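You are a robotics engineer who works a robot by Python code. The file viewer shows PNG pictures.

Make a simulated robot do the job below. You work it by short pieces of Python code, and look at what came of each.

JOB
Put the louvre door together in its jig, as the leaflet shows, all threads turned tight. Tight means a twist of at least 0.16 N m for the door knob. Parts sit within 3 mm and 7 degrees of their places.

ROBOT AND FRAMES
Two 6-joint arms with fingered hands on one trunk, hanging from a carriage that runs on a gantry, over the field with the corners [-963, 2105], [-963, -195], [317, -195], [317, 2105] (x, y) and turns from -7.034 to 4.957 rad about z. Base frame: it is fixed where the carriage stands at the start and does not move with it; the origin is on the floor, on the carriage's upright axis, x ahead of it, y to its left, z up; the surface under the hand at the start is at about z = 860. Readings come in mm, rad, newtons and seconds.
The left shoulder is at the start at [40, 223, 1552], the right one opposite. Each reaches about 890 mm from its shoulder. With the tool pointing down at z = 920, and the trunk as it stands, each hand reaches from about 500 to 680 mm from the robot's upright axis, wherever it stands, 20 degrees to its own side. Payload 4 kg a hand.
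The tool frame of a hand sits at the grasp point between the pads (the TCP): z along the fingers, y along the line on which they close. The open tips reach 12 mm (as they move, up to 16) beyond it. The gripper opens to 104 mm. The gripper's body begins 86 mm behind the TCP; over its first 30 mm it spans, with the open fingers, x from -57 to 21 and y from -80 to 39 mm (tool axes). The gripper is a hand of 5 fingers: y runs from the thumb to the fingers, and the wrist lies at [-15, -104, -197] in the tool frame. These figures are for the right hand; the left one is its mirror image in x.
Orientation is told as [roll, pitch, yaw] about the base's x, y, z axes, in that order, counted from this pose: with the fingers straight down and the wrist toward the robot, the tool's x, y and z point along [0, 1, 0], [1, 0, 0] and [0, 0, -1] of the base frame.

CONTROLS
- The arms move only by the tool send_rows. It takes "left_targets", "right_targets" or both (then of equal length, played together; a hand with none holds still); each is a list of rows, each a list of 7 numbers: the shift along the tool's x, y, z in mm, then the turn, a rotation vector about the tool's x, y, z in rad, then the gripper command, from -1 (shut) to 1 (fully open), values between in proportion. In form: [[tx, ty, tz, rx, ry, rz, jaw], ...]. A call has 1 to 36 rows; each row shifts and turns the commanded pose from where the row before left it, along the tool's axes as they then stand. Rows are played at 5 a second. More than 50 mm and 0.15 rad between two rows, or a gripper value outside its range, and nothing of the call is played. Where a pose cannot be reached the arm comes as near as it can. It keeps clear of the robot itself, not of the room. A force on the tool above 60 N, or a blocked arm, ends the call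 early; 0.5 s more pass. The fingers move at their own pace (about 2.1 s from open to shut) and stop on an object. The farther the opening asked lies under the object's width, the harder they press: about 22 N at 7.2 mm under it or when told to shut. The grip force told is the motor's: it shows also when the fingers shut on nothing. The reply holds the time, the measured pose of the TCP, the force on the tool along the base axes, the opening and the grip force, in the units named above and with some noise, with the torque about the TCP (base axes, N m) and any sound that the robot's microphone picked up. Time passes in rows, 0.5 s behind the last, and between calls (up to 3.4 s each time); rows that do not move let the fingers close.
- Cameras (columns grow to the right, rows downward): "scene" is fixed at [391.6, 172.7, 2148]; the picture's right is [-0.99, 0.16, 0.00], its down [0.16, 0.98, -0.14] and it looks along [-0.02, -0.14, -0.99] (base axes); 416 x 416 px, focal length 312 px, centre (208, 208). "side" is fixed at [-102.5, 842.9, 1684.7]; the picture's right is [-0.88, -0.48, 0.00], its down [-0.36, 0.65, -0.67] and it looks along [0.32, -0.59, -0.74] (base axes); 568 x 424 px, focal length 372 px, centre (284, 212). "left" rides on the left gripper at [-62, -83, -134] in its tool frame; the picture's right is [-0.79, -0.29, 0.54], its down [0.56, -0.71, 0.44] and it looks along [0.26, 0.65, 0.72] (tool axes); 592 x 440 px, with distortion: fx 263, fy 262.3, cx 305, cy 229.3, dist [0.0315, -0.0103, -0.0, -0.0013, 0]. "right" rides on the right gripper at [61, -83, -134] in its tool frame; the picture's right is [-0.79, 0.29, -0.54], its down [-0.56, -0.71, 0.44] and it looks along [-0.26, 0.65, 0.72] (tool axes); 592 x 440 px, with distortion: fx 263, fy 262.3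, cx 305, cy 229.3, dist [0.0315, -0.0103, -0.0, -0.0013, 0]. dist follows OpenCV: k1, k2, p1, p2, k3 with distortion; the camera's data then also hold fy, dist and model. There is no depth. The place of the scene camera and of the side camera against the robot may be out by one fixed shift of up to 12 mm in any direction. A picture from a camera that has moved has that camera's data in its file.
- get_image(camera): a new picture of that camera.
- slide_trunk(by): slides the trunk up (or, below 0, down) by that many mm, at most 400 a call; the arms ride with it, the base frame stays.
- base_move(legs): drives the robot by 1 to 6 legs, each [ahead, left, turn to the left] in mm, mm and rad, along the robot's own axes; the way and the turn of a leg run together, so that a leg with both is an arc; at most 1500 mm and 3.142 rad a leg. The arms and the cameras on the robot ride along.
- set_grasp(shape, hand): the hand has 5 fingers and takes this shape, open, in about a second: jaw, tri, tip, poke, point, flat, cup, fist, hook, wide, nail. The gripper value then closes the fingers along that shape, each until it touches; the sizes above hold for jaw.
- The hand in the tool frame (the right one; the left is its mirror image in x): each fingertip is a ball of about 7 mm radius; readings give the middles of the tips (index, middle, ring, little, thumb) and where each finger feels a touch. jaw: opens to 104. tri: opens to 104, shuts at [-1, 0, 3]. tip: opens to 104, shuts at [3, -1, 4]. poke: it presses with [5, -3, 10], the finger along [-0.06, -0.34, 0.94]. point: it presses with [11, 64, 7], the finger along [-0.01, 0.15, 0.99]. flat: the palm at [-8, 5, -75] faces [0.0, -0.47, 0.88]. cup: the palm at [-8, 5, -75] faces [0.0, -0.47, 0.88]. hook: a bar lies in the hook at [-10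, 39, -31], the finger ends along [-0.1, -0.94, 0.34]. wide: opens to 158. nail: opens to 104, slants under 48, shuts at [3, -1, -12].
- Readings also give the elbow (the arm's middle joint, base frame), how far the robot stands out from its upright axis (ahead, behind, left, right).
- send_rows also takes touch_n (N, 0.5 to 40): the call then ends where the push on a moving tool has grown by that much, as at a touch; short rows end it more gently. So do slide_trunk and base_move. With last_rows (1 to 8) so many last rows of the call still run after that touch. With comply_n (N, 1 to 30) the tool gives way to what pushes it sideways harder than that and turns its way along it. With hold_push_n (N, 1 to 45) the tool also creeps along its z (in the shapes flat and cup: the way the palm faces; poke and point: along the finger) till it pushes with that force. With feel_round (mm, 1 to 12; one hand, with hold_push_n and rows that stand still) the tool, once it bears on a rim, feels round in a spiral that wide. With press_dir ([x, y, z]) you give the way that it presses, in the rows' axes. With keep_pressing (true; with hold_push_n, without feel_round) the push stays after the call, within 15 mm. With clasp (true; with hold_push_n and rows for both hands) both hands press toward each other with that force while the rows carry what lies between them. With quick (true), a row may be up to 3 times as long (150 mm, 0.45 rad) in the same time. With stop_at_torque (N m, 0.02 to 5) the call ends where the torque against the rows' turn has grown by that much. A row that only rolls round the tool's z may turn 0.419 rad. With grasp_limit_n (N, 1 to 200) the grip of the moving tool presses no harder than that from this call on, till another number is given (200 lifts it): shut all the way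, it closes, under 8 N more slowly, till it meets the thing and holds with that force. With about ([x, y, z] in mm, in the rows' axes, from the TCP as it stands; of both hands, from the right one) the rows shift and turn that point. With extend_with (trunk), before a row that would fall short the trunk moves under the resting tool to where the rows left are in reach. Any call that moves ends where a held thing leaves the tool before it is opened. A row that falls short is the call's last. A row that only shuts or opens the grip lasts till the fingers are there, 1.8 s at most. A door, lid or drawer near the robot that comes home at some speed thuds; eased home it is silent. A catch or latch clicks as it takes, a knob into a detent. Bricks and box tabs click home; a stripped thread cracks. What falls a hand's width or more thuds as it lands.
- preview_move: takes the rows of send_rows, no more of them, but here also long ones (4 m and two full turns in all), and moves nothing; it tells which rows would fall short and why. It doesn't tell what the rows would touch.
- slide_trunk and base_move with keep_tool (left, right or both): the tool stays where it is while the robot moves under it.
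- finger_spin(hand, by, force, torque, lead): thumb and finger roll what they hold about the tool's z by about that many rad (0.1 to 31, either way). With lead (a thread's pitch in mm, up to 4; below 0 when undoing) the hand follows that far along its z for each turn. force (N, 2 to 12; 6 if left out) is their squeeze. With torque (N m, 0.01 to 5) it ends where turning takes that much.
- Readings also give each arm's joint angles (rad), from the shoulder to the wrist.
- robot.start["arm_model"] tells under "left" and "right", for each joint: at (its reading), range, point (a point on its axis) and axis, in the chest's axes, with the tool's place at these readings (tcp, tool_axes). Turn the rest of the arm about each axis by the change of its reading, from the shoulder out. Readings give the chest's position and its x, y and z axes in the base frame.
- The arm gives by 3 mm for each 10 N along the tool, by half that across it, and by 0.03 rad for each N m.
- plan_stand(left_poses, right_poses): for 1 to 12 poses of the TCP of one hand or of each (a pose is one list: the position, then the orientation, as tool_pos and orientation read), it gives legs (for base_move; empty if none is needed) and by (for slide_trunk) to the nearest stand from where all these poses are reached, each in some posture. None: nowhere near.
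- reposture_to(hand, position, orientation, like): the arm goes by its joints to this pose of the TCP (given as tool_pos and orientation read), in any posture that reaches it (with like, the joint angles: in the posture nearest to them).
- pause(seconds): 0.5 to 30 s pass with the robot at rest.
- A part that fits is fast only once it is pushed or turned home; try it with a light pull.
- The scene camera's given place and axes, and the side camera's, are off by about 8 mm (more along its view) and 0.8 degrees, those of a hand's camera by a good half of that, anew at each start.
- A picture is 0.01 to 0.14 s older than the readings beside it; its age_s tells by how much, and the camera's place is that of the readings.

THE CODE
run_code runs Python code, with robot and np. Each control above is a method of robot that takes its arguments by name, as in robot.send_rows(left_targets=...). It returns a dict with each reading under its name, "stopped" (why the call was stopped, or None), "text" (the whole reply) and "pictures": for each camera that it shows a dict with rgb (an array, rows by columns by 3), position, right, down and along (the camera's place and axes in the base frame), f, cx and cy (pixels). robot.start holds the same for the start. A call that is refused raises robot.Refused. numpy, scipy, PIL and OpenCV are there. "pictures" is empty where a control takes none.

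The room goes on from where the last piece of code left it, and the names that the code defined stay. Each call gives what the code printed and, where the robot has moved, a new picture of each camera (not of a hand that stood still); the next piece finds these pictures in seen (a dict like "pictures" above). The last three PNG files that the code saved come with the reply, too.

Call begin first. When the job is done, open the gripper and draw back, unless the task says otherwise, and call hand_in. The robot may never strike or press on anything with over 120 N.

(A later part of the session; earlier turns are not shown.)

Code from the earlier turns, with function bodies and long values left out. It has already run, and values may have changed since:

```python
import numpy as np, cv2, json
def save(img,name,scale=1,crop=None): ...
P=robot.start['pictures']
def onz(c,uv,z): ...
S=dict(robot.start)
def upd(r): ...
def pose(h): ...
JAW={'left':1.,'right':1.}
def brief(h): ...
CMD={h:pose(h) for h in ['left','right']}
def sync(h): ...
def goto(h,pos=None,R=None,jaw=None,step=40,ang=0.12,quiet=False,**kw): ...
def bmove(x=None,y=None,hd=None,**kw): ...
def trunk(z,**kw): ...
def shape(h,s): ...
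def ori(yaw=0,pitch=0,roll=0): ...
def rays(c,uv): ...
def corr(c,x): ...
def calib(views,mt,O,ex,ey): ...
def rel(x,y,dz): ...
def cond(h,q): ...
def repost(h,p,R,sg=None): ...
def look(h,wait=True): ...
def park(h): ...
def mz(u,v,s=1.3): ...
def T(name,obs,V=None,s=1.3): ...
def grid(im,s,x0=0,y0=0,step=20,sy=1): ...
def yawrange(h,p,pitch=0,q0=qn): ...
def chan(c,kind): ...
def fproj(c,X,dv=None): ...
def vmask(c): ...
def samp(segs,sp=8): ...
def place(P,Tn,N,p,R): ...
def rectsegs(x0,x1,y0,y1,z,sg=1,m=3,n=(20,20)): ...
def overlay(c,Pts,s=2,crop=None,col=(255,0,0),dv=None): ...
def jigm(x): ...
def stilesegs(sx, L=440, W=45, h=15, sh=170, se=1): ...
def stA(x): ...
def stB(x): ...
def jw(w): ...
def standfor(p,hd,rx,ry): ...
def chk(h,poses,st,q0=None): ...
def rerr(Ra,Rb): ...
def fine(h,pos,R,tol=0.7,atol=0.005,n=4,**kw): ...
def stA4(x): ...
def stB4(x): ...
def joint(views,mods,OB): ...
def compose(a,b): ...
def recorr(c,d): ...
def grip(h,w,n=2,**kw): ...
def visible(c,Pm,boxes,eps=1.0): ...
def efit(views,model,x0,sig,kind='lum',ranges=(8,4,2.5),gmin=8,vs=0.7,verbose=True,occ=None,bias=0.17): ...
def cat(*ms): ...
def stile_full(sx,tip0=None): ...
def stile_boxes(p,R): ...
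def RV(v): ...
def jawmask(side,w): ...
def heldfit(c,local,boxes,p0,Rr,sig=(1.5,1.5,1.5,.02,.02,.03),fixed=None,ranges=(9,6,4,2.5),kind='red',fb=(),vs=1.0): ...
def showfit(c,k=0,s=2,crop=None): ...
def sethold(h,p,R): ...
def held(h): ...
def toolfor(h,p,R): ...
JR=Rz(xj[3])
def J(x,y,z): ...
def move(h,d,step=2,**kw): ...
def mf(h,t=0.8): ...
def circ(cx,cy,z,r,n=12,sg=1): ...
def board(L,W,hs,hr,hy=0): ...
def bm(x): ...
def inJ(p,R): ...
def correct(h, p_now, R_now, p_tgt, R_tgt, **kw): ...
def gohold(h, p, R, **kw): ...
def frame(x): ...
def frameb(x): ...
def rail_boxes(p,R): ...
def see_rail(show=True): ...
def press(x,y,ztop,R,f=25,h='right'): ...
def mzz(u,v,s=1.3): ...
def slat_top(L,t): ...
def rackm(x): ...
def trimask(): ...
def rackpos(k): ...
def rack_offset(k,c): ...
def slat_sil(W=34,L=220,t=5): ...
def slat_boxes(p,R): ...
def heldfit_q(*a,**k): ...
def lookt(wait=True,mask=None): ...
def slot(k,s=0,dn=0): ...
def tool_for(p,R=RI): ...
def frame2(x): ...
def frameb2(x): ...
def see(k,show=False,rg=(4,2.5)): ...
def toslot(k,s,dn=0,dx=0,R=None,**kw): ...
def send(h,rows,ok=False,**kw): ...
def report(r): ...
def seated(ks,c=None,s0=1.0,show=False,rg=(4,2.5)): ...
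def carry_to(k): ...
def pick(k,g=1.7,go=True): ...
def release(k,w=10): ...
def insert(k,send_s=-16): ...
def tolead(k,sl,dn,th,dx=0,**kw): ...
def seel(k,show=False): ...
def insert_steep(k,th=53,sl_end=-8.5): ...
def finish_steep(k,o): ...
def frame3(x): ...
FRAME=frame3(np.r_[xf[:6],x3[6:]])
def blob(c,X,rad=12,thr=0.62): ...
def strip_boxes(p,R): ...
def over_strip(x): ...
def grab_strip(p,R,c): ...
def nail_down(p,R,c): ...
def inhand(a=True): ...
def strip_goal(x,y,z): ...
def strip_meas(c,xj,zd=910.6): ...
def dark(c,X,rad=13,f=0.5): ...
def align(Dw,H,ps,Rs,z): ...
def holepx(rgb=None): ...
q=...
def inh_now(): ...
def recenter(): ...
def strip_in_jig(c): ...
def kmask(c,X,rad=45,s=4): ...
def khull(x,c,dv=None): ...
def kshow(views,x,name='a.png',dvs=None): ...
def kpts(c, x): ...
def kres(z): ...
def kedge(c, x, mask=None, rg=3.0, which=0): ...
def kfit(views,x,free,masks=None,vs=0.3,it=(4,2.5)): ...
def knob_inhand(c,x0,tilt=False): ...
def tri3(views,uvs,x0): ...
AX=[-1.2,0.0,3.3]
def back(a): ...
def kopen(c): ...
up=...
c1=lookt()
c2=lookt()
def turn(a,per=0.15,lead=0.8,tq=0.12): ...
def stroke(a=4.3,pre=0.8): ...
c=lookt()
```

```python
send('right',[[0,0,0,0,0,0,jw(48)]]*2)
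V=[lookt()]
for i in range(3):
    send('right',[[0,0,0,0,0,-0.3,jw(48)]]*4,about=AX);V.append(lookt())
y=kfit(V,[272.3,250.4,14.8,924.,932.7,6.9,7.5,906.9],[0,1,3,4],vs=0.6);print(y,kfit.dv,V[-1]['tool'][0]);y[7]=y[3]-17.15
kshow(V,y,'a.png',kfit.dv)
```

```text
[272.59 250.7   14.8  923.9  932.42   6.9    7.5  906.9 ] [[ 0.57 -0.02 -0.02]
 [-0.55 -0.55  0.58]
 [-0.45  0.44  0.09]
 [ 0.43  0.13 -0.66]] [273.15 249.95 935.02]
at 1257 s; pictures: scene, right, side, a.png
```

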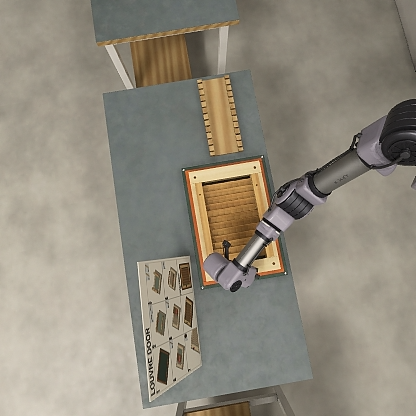

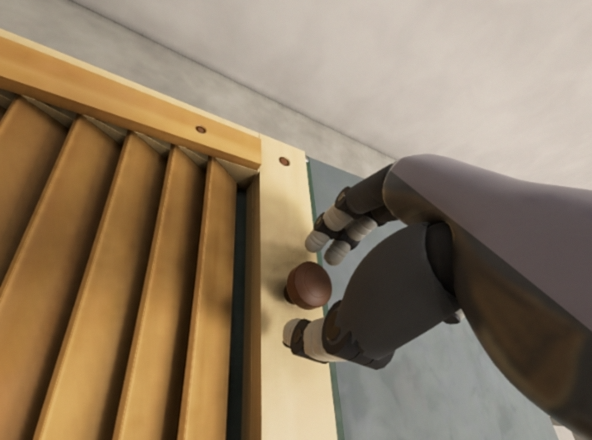

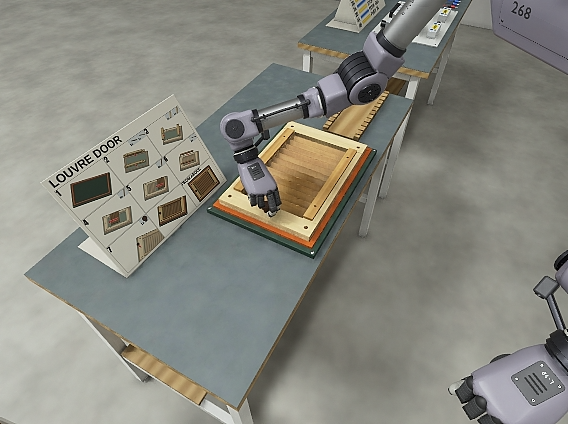

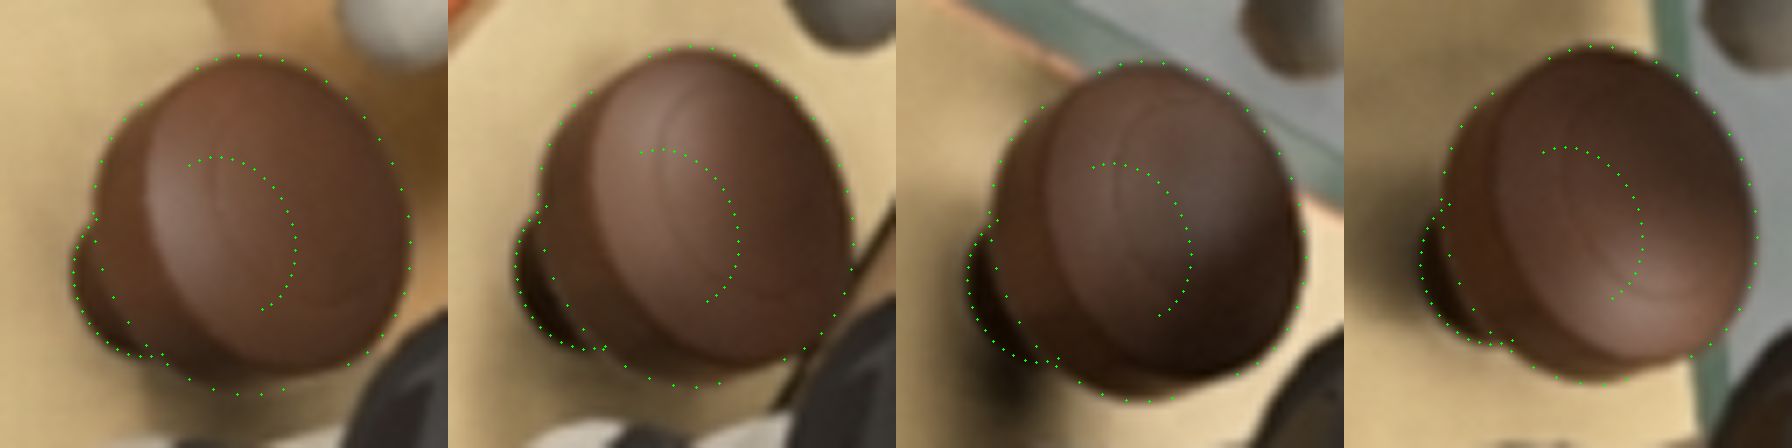

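```python
c=V[-1];pt,Rt=c['tool'];CMD['right']=(pt+kfit.dv[-1],Rt)
Rg=ori(2.3)
goto('right',np.array([y[0],y[1],928.0])-Rg@[-1.2,0.2,3.3],Rg,jaw=jw(42),step=2,ang=0.1)
def tq(n=4):
    T=[];F=[]
    for i in range(n):
        r=upd(robot.pause(seconds=0.5));T.append(r['right_ft_torque'][2]);F.append(r['right_mean force'])
    return np.mean(T),np.mean(F,0)
T0,F0=tq(8);print('zero',T0,F0)
grip('right',15,3);send('right',[[0,0,0.5,0,0,0,JAW['right']]]);print(tq())
tot=0
for i in range(22):
    st_=0.06 if i==0 or T<0.09 else 0.03
    r=send('right',[[0,0,0,0,0,st_/2,JAW['right']]]*2,about=AX);tot+=st_
    T,F=tq(3);T-=T0;print(round(tot,2),'T %.3f'%T,F.round(1),S['right_orientation'][2],S['right_grasp_force'],r.get('sound'))
    if T>0.19: break
```

```text
right pos [271.5 248.5 932. ] ori [-0.001, 0.005, 2.304] F [0.4 0.2 0.6] T [ 0.01 -0.01  0.03] w 42.2 g 0.0 stop: None
zero -0.015 [-0.15 -0.   -0.05]
right pos [271.3 248.5 931.9] ori [-0.001, 0.005, 2.304] F [-0.7 -0.6 -0.2] T [ 0.02 -0.03 -0.03] w 21.8 g 14.4 stop: None
  tips [[6.6, 17.5, 4.4], [-9.7, 17.7, 4.4], [-26.1, -6.2, -63.8], [-41.9, -8.1, -67.6], [0.5, -20.1, 3.6]] [('right_touch', [[5.9, 13.4, 4.3], [-7.8, 14.2, 4.6], None, None, [-0.7, -14.6, 3.2]])]
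(np.float64(0.0), array([-0.34, -0.14,  0.06]))
0.06 T 0.048 [-0.4 -1.9  0.5] 2.25 18.2 None
0.12 T 0.195 [-0.8 -1.   0.6] 2.194 18.6 None
at 1271 s; pictures: scene, right, side
```

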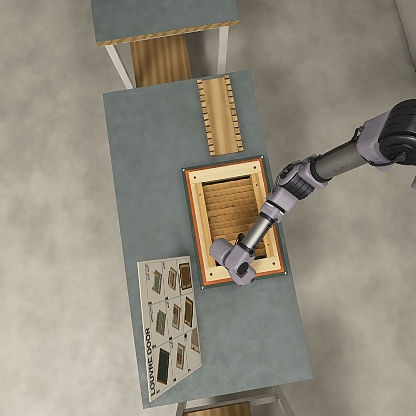

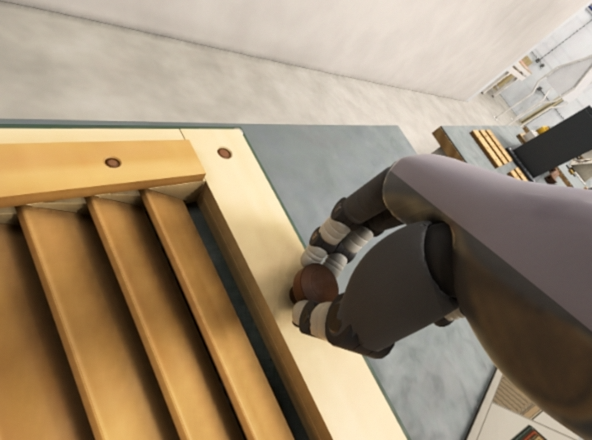

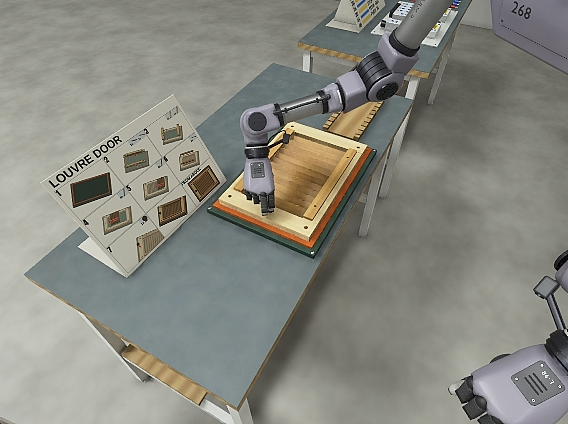

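```python
T,F=tq(8);print('T raw',T,F)
for i in range(8):
    if T>0.225: break
    r=send('right',[[0,0,0,0,0,0.007,JAW['right']]]*2,about=AX);tot+=0.014
    T,F=tq(6);print(round(tot,3),'T raw %.3f'%T,F.round(1),S['right_orientation'][2],S['right_grasp_force'],[l for l in r['text'].split('\n') if 'sound' in l or 'heard' in l])
print(tq(8))
```

```text
T raw 0.185 [-0.61 -0.72  0.47]
0.134 T raw 0.182 [ 0.  -0.3 -0. ] 2.178 18.8 []
0.148 T raw 0.205 [-0.5 -2.4  0.4] 2.164 18.7 []
0.162 T raw 0.230 [-1.8 -2.2  0.8] 2.156 18.2 []
(np.float64(0.195), array([-2.02, -2.2 ,  0.53]))
at 1290 s; pictures: scene, side
```

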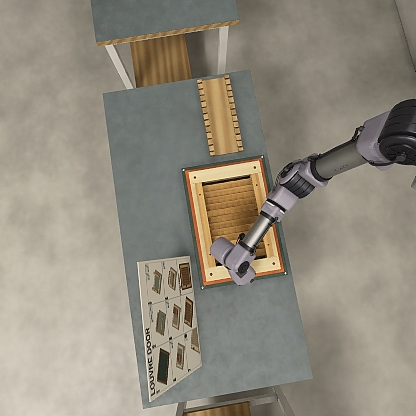

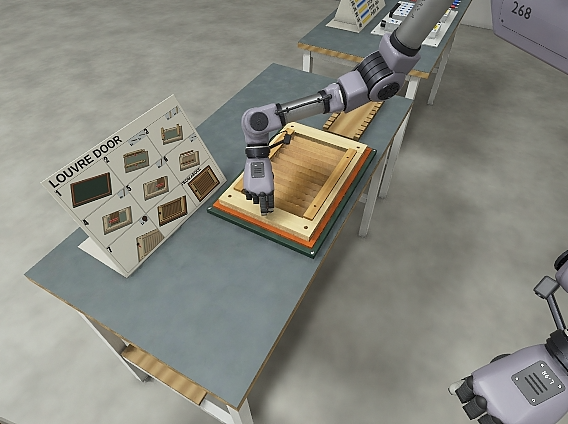

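```python
for i in range(8):
    r=send('right',[[0,0,0,0,0,0.009,JAW['right']]]*2,about=AX);tot+=0.018
    T,F=tq(8);print(round(tot,3),'T raw %.3f'%T,F.round(1),S['right_orientation'][2],S['right_grasp_force'],r['stopped'])
    if T>0.235: break
print(r['text'])
print(tq(8))
```

```text
0.18 T raw 0.227 [-2.9 -1.8  0.9] 2.131 17.4 None
0.198 T raw 0.241 [-2.7 -2.3  1.6] 2.115 17.5 None
time: 1295.5
left_tool_pos: [-258.6, 593.2, 1132.6]
left_orientation: [-0.002, -0.098, 0.86]
left_wrist_force: [0.0, 1.5, 0.2]
left_ft_torque: [0.03, 0.01, -0.01]
left_width: 0.0
left_grasp_force: 0.1
left_shape: fist
left_fingertips: [[-6.8, -5.5, -57.2], [10.4, -6.9, -56.5], [26.3, -10.4, -62.5], [41.8, -11.3, -66.4], [-19.7, 17.5, -18.2]]
left_joint angles: [-0.485, 0.356, 0.0, 2.346, 0.148, -1.094, 0.253]
left_elbow: [-554.3, 274.1, 1260.7]
right_tool_pos: [271.1, 248.7, 931.7]
right_orientation: [0.001, 0.0, 2.115]
right_wrist_force: [-2.4, -3.0, 1.0]
right_ft_torque: [0.02, 0.02, 0.23]
right_width: 20.9
right_grasp_force: 17.7
right_shape: tri
right_fingertips: [[7.0, 15.9, 4.1], [-9.9, 18.6, 4.1], [-27.4, -4.1, -66.6], [-42.6, -7.6, -70.5], [-0.1, -18.4, 1.4]]
right_touch: [[5.1, 13.2, 5.2], [-7.1, 13.9, 4.4], -, -, [-1.2, -15.6, 1.7]]
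right_joint angles: [0.122, 0.314, 0.0, 1.297, 0.963, -1.307, -1.45]
right_elbow: [87.1, -1.0, 1237.9]
right joints allow a turn about the tool's z of: [4.189, -1.571]
trunk travel left (down, up): [-731.0, 69.0]
robot x, y, heading: [-234.7, 118.2, 0.887]
stands out: [487.0, 152.0, 409.0, 468.0]
chest position: [-236.5, 121.1, 1557.8]
chest axes: [[0.6344, 0.773, -0.0006], [-0.773, 0.6344, 0.0], [0.0004, 0.0004, 1.0]]
(np.float64(0.2375), array([-2.69, -2.12,  1.62]))
at 1304 s; pictures: scene, side
```

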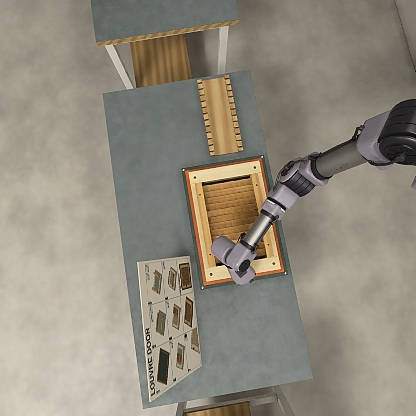

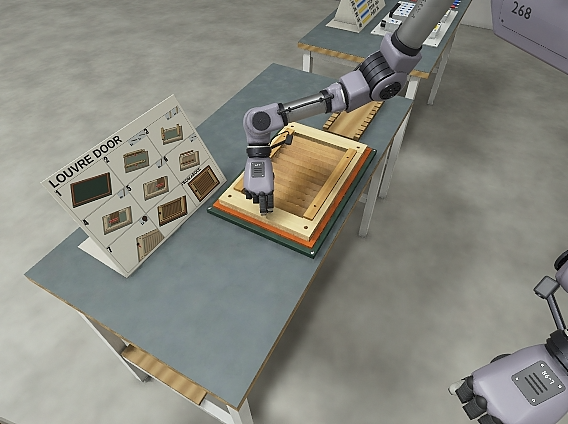

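```python
send('right',[[0,0,0,0,0,-0.015,JAW['right']]]*2,about=AX);print(tq(3))
grip('right',46,3)
move('right',(0,0,50),10)
goto('right',(271,235,985),ori(0.0),quiet=True)
c=lookt();save(c['rgb'],'a.png',2)
goto('right',(190,255,985),ori(-1.0),quiet=True)
c2=lookt();save(c2['rgb'],'b.png',2)
P=(JR.T@(FRAME[0]-J(0,0,0)).T).T
q=P[(P[:,1]>185)&(P[:,1]<205)&(np.abs(P[:,0])>100)&(np.abs(P[:,0])<135)];print(q[q[:,0]>0].mean(0),q[q[:,0]<0].mean(0))
```

```text
(np.float64(0.15333333333333335), array([-0.86, -2.19,  0.34]))
right pos [270.5 250.1 930.4] ori [0.003, 0.0, 2.136] F [0.3 0.4 0.1] T [0.04 0.   0.02] w 46.7 g 0.1 stop: None
  tips [[7.4, 29.6, 4.7], [-10.3, 30.2, 3.9], [-26.4, -6.4, -55.2], [-41.9, -8.4, -62.4], [0.3, -31.9, 2.6]] []
right pos [270.  250.2 980.1] ori [0.002, 0.0, 2.136] F [ 0.3 -0.8 -0.4] T [0. 0. 0.] w 46.7 g 0.2 stop: None
right hand would fall short: row 4, 5, 6, 7, 8, 9 (row 4: the arm would meet the robot's body; short by 5.0 mm and 0.052 rad; another posture of the arm reaches the last pose; with extend_with the robot looks for a place from which the rows are in reach)
right fingertips at the last pose, as now bent (base frame): [[212.0, 235.0, 980.0], [197.0, 225.0, 980.0], [164.0, 248.0, 1039.0], [149.0, 241.0, 1045.0], [172.0, 283.0, 980.0]]
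Traceback (most recent call last):
  File "code130", line 6, in <module>
    goto('right',(190,255,985),ori(-1.0),quiet=True)
    ~~~~^^^^^^^^^^^^^^^^^^^^^^^^^^^^^^^^^^^^^^^^^^^^
  File "code10", line 29, in goto
    if not t.startswith('every row'): print(t); raise Halt('preview')
                                                ^^^^^^^^^^^^^^^^^^^^^
Halt: preview
at 1313 s; pictures: scene, right, side, a.png
```

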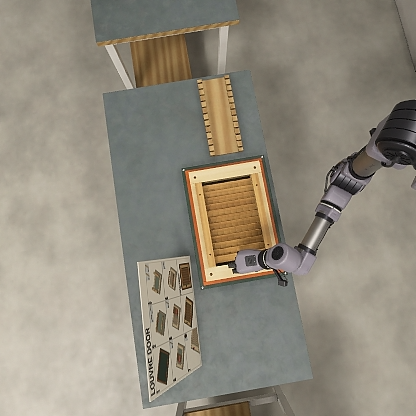

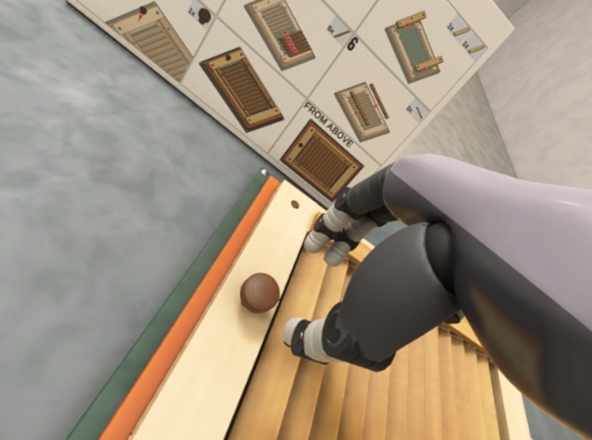

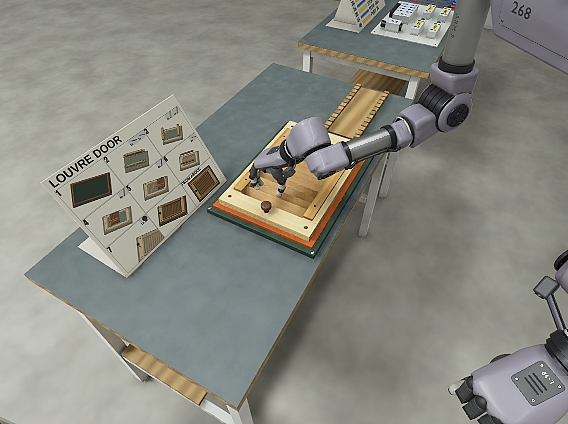

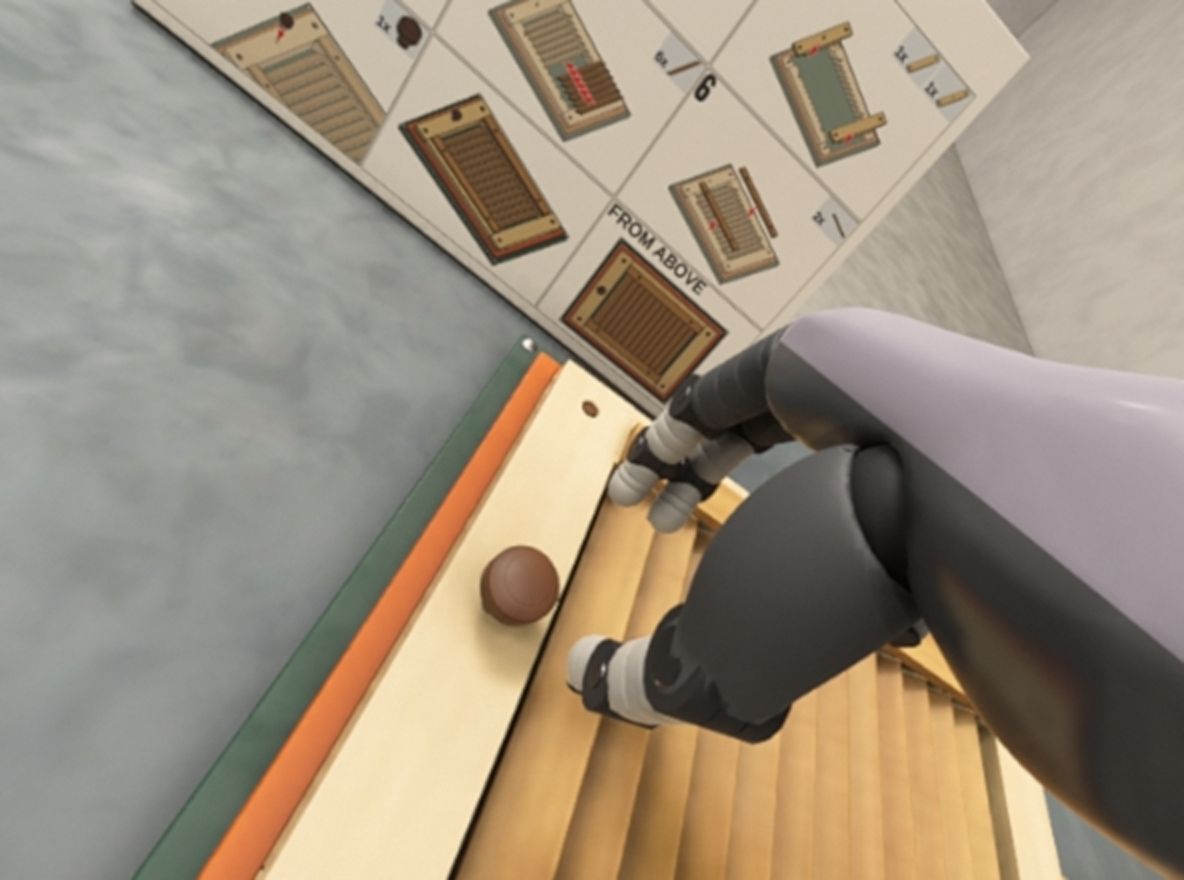

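```python
hj=JR.T@(onz(c,(295,204.3),906)-J(0,0,0));print(hj)
shape('right','jaw');grip('right',0,3)
goto('right',None,ori(1.5,-0.02),quiet=True)
for x in [-hj[0],hj[0]]:
    b=standfor(J(x,hj[1],0),0.89,420,-300);bmove(b[0],b[1])
    c=lookt();CMD['right']=c['tool']
    press(x-3,hj[1]+1,905.7,ori(1.57,-0.02),f=22)
    move('right',(0,0,25),20,quiet=True)
    c=lookt();save(c['rgb'],'a.png' if x<0 else 'b.png',2)
```

```text
[123.24 194.73 906.  ]
right pos [270.1 236.4 984.2] ori [0.001, -0.001, 0.0] F [ 0.9 -0.2  0.6] T [ 0.    0.02 -0.01] w 0.0 g 21.8 stop: None
  tips [[6.9, 4.2, 4.6], [-10.1, 1.9, 2.6], [-26.0, 3.8, 0.4], [-51.1, 35.9, -11.9], [-1.3, -3.0, 2.1]] []
base [-354.1, 113.6, 0.886]
  >> touch
press -126.23557282039283 195.72874106672236 z 918.6 F [-1.01  0.41  2.62]
base [-96.6, 110.3, 0.881]
  >> touch
press 120.23557282039283 195.72874106672236 z 918.2 F [-0.37  0.75  2.76]
at 1341 s; pictures: scene, right, left, side, a.png, b.png
```

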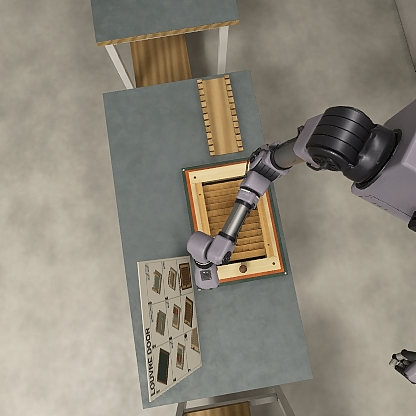

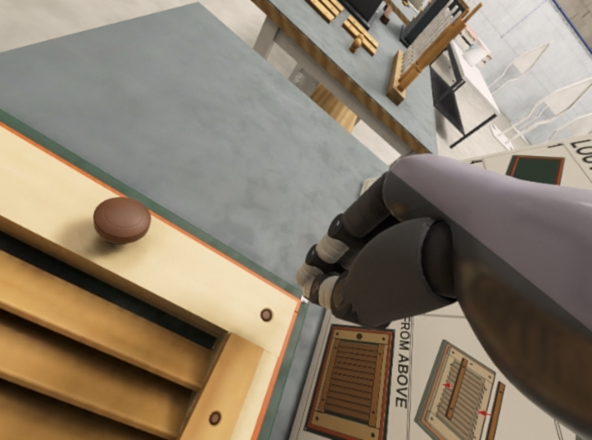

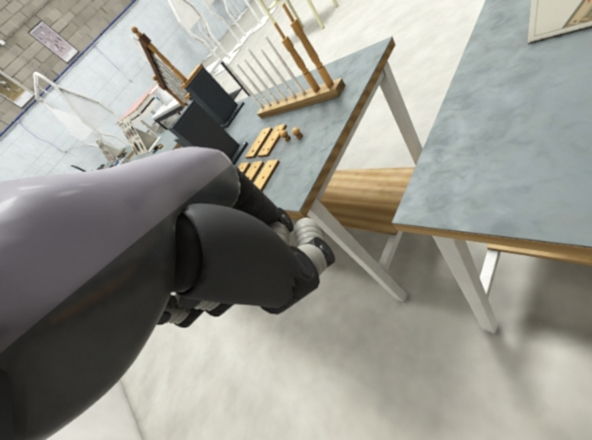

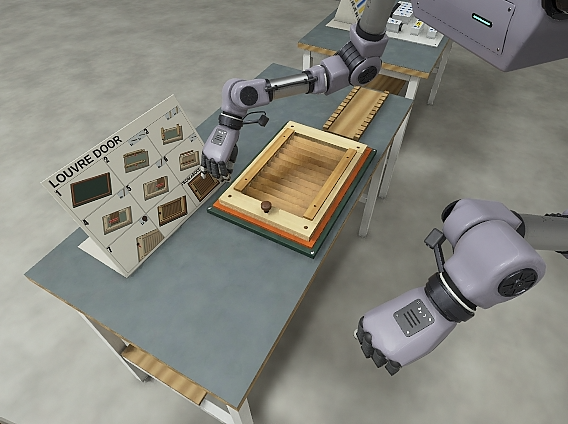

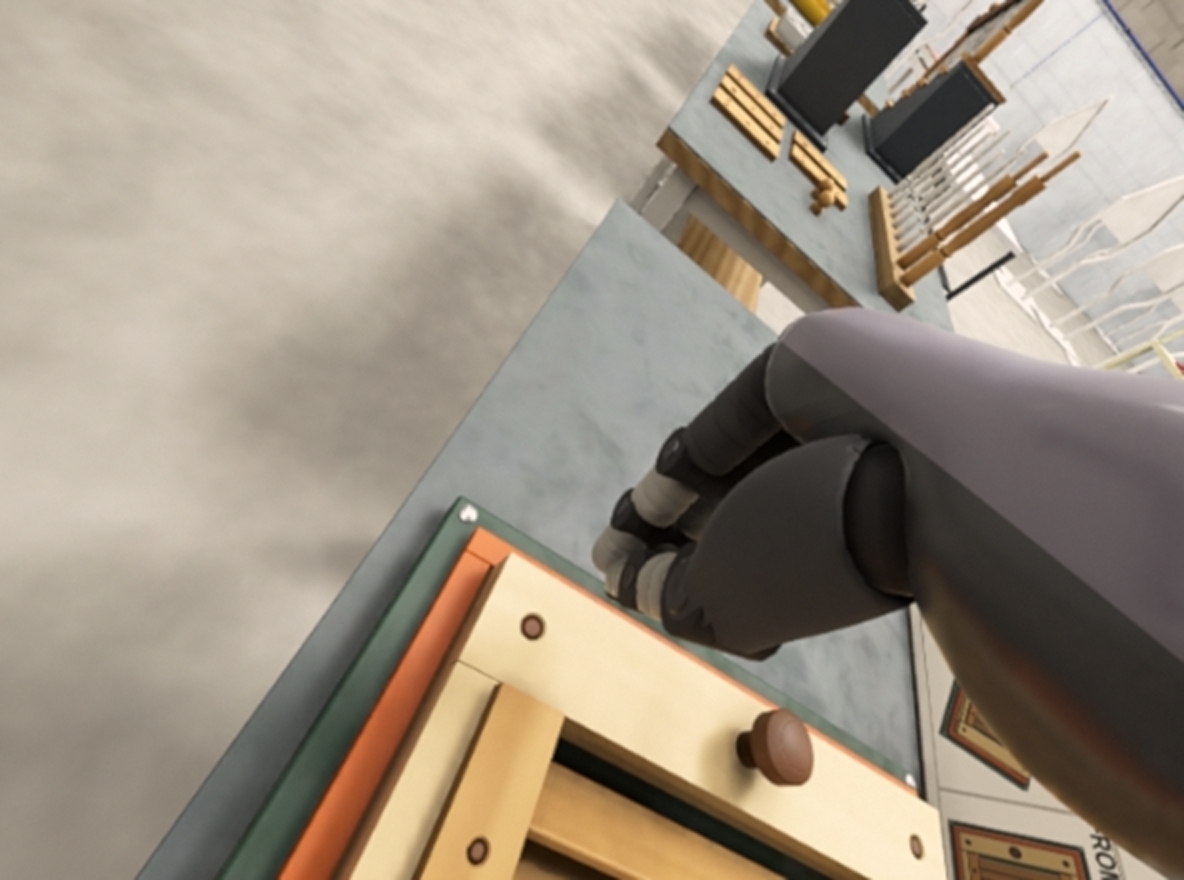

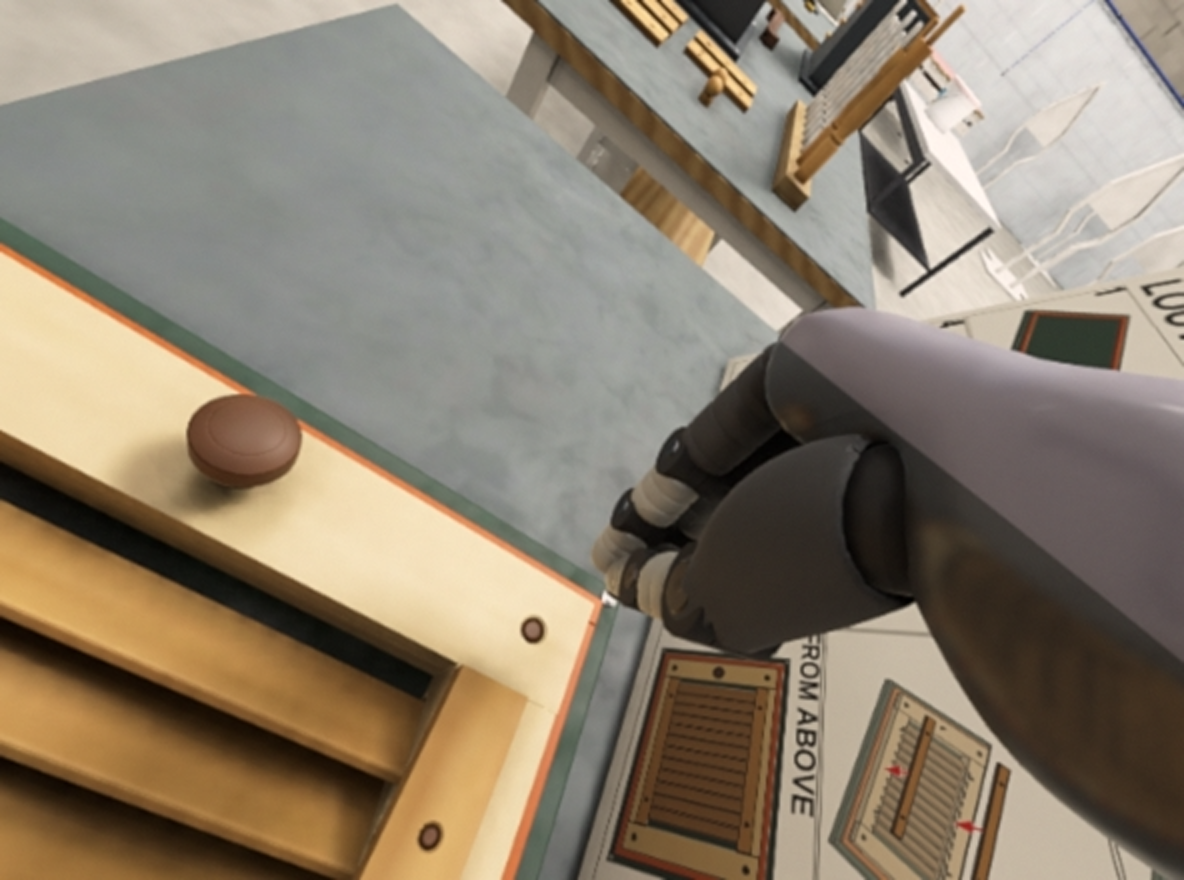

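```python
move('right',(0,0,40),20,quiet=True)
bmove(-330,-20)
trunk(1620)
goto('right',rel(420,-300,-540),ori(0.35,0),quiet=True)
brief('right')
c=lookt();save(c['rgb'],'a.png',2)
grip('right',100,3)
bmove(-620,0)
a=robot.start['pictures']['scene']['rgb'];b=robot.get_image(camera='scene')['pictures']['scene']['rgb']
save(np.hstack([np.asarray(a)[50:416,80:340],np.asarray(b)[50:416,80:340]]),'b.png',3)
b=robot.get_image(camera='side')['pictures']['side']['rgb'];save(b,'c.png',5,(190,105,390,270))
```

```text
base [-326.6, -19.2, 0.878]
chest [-325.4, -16.8, 1621.1]
right pos [ 171.7  111.1 1081. ] ori [0.002, -0.005, 0.352] F [ 0.   0.4 -0.6] T [0.01 0.01 0.  ] w 0.0 g 22.3 stop: None
right pos [ 171.8  111.8 1081.1] ori [0.004, -0.005, 0.35] F [ 0.   0.4 -0.2] T [ 0.   -0.01  0.05] w 97.2 g 0.1 stop: None
  tips [[11.2, 56.4, 3.2], [-9.9, 57.3, 3.7], [-30.9, 56.9, 1.2], [-53.8, 50.6, -16.3], [-0.2, -56.7, 2.6]] []
base [-621.8, 8.8, 0.882]
at 1352 s; pictures: scene, right, left, side, a.png, b.png, c.png
```

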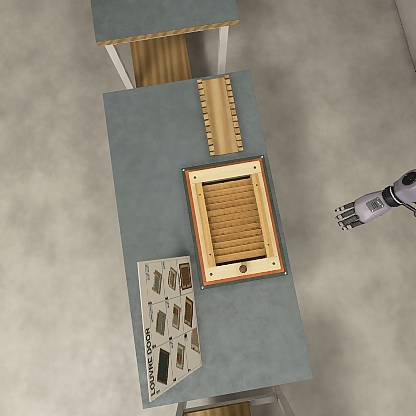

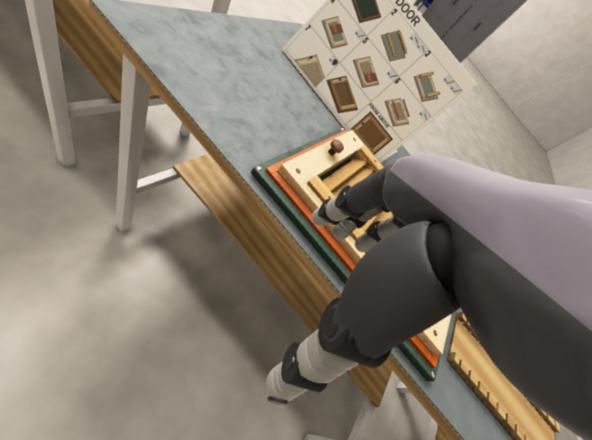

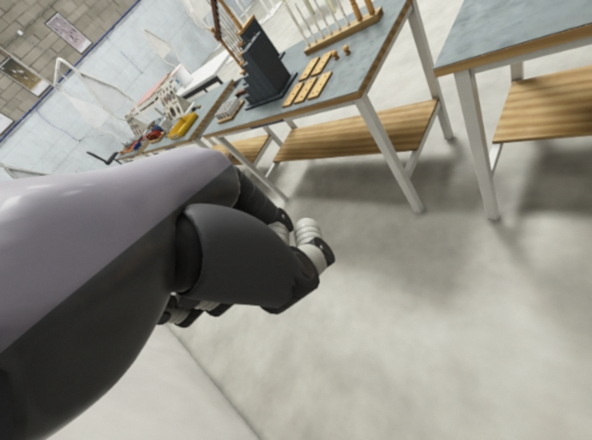

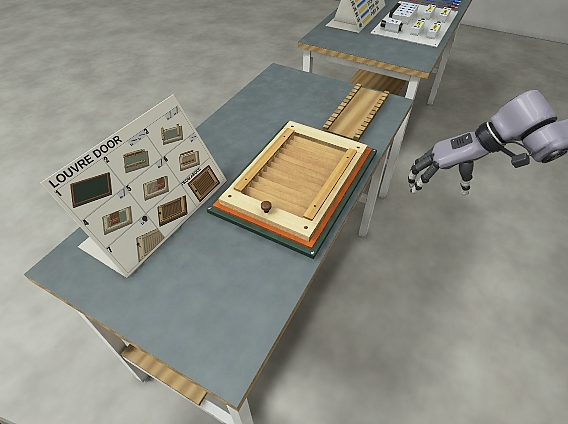

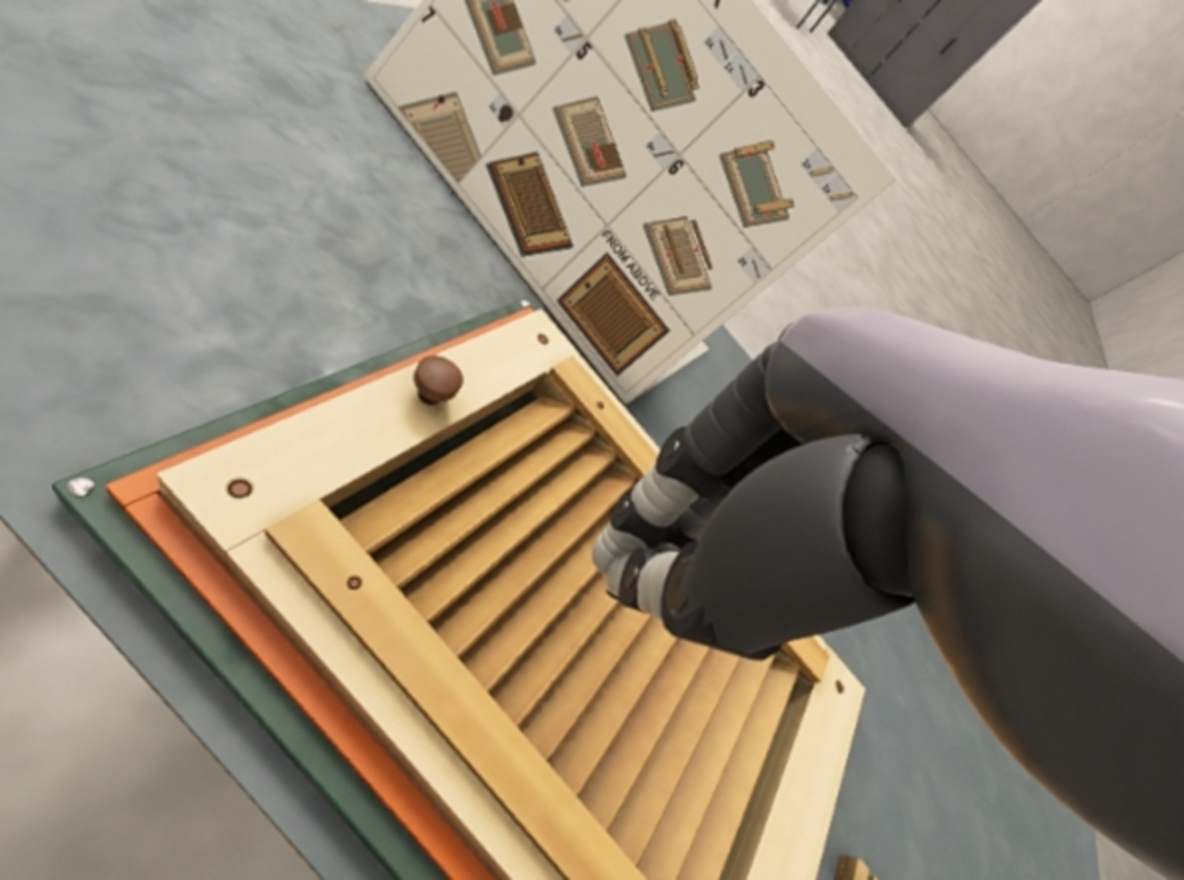

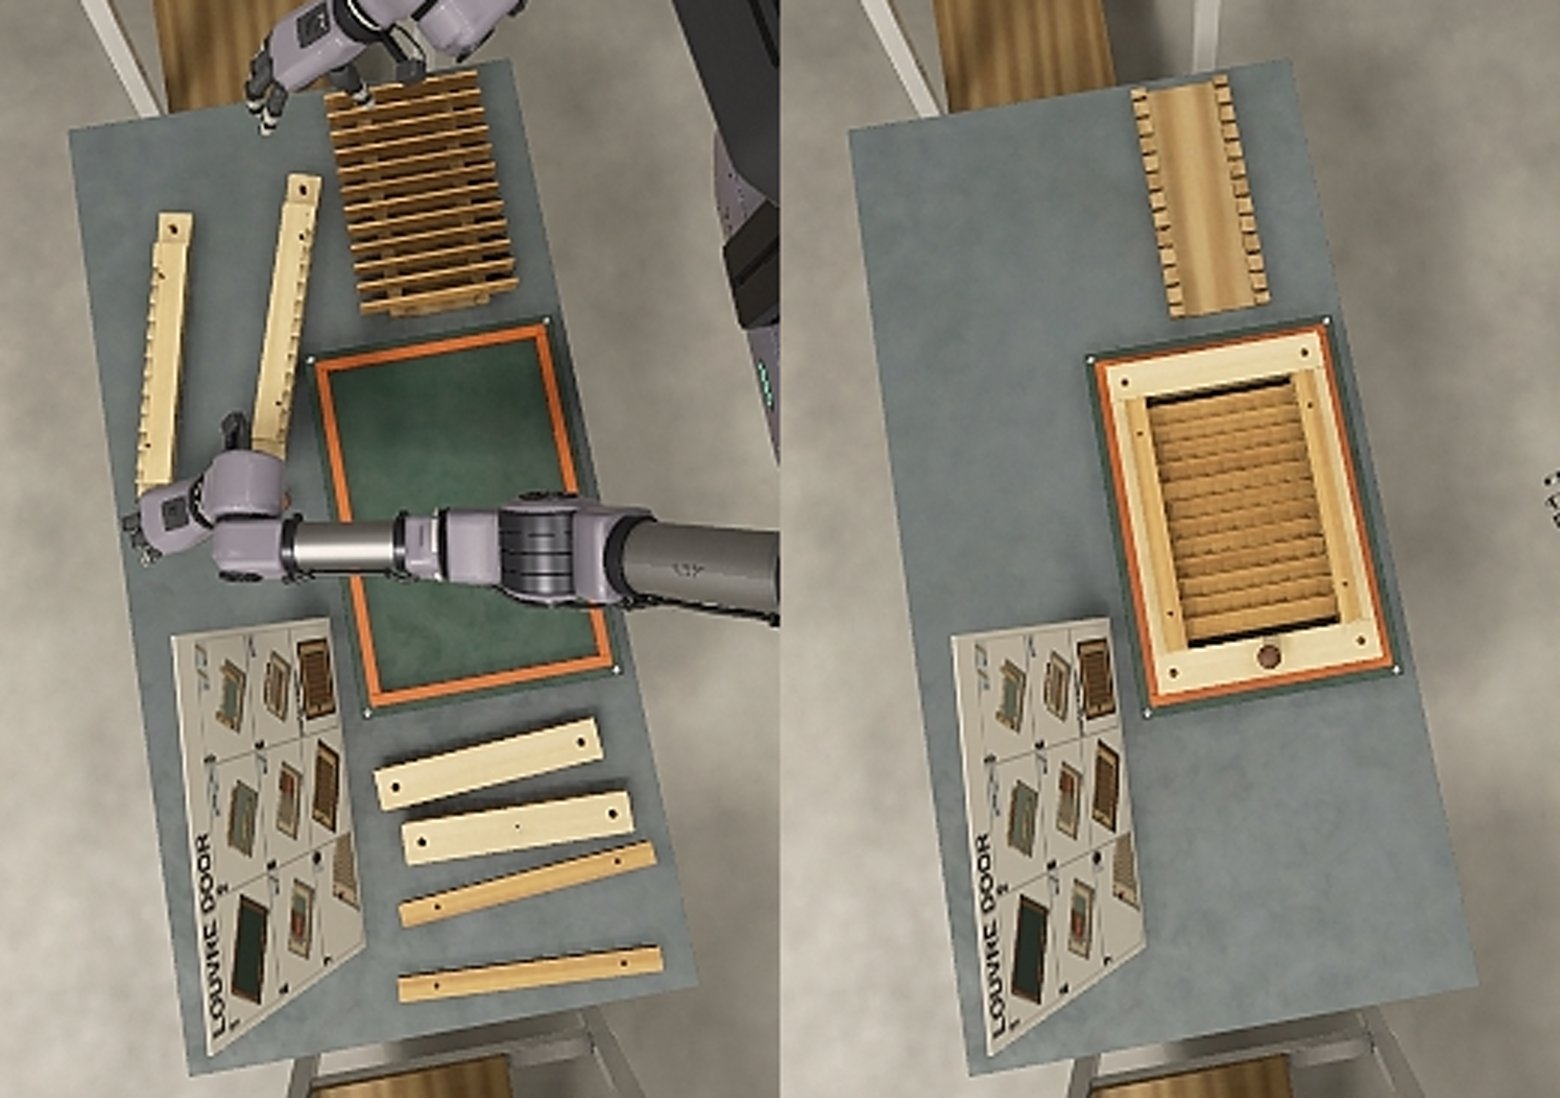

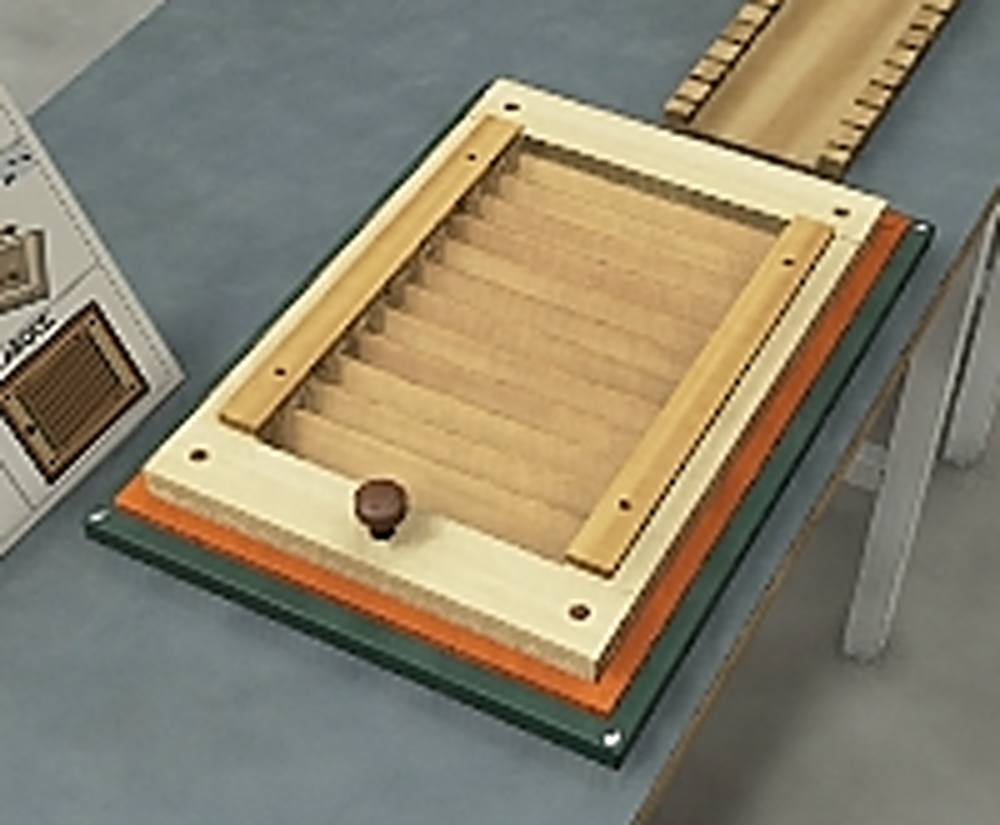

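```python
shape('left','jaw');r=robot.pause(seconds=1.5)
print({k:r[k] for k in ['left_tool_pos','left_width','left_mean force','right_tool_pos','right_width','right_mean force']})
```

```text
{'left_tool_pos': [-646.3, 477.9, 1195.3], 'left_width': 97.0, 'left_mean force': [0.14, 0.14, 0.12], 'right_tool_pos': [-128.0, 132.9, 1081.9], 'right_width': 97.2, 'right_mean force': [0.01, 0.18, -0.02]}
at 1355 s; pictures: scene, left, side
```

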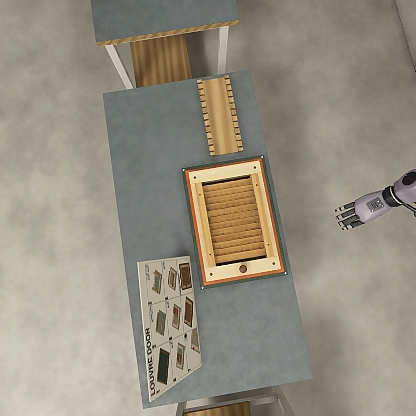

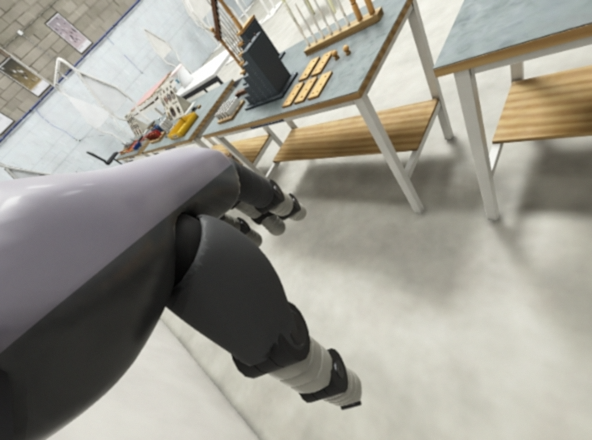

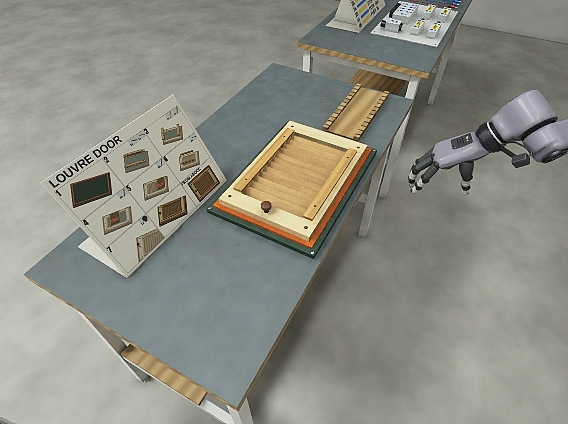

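Request:
hand_in()

```text
Handed in.
```

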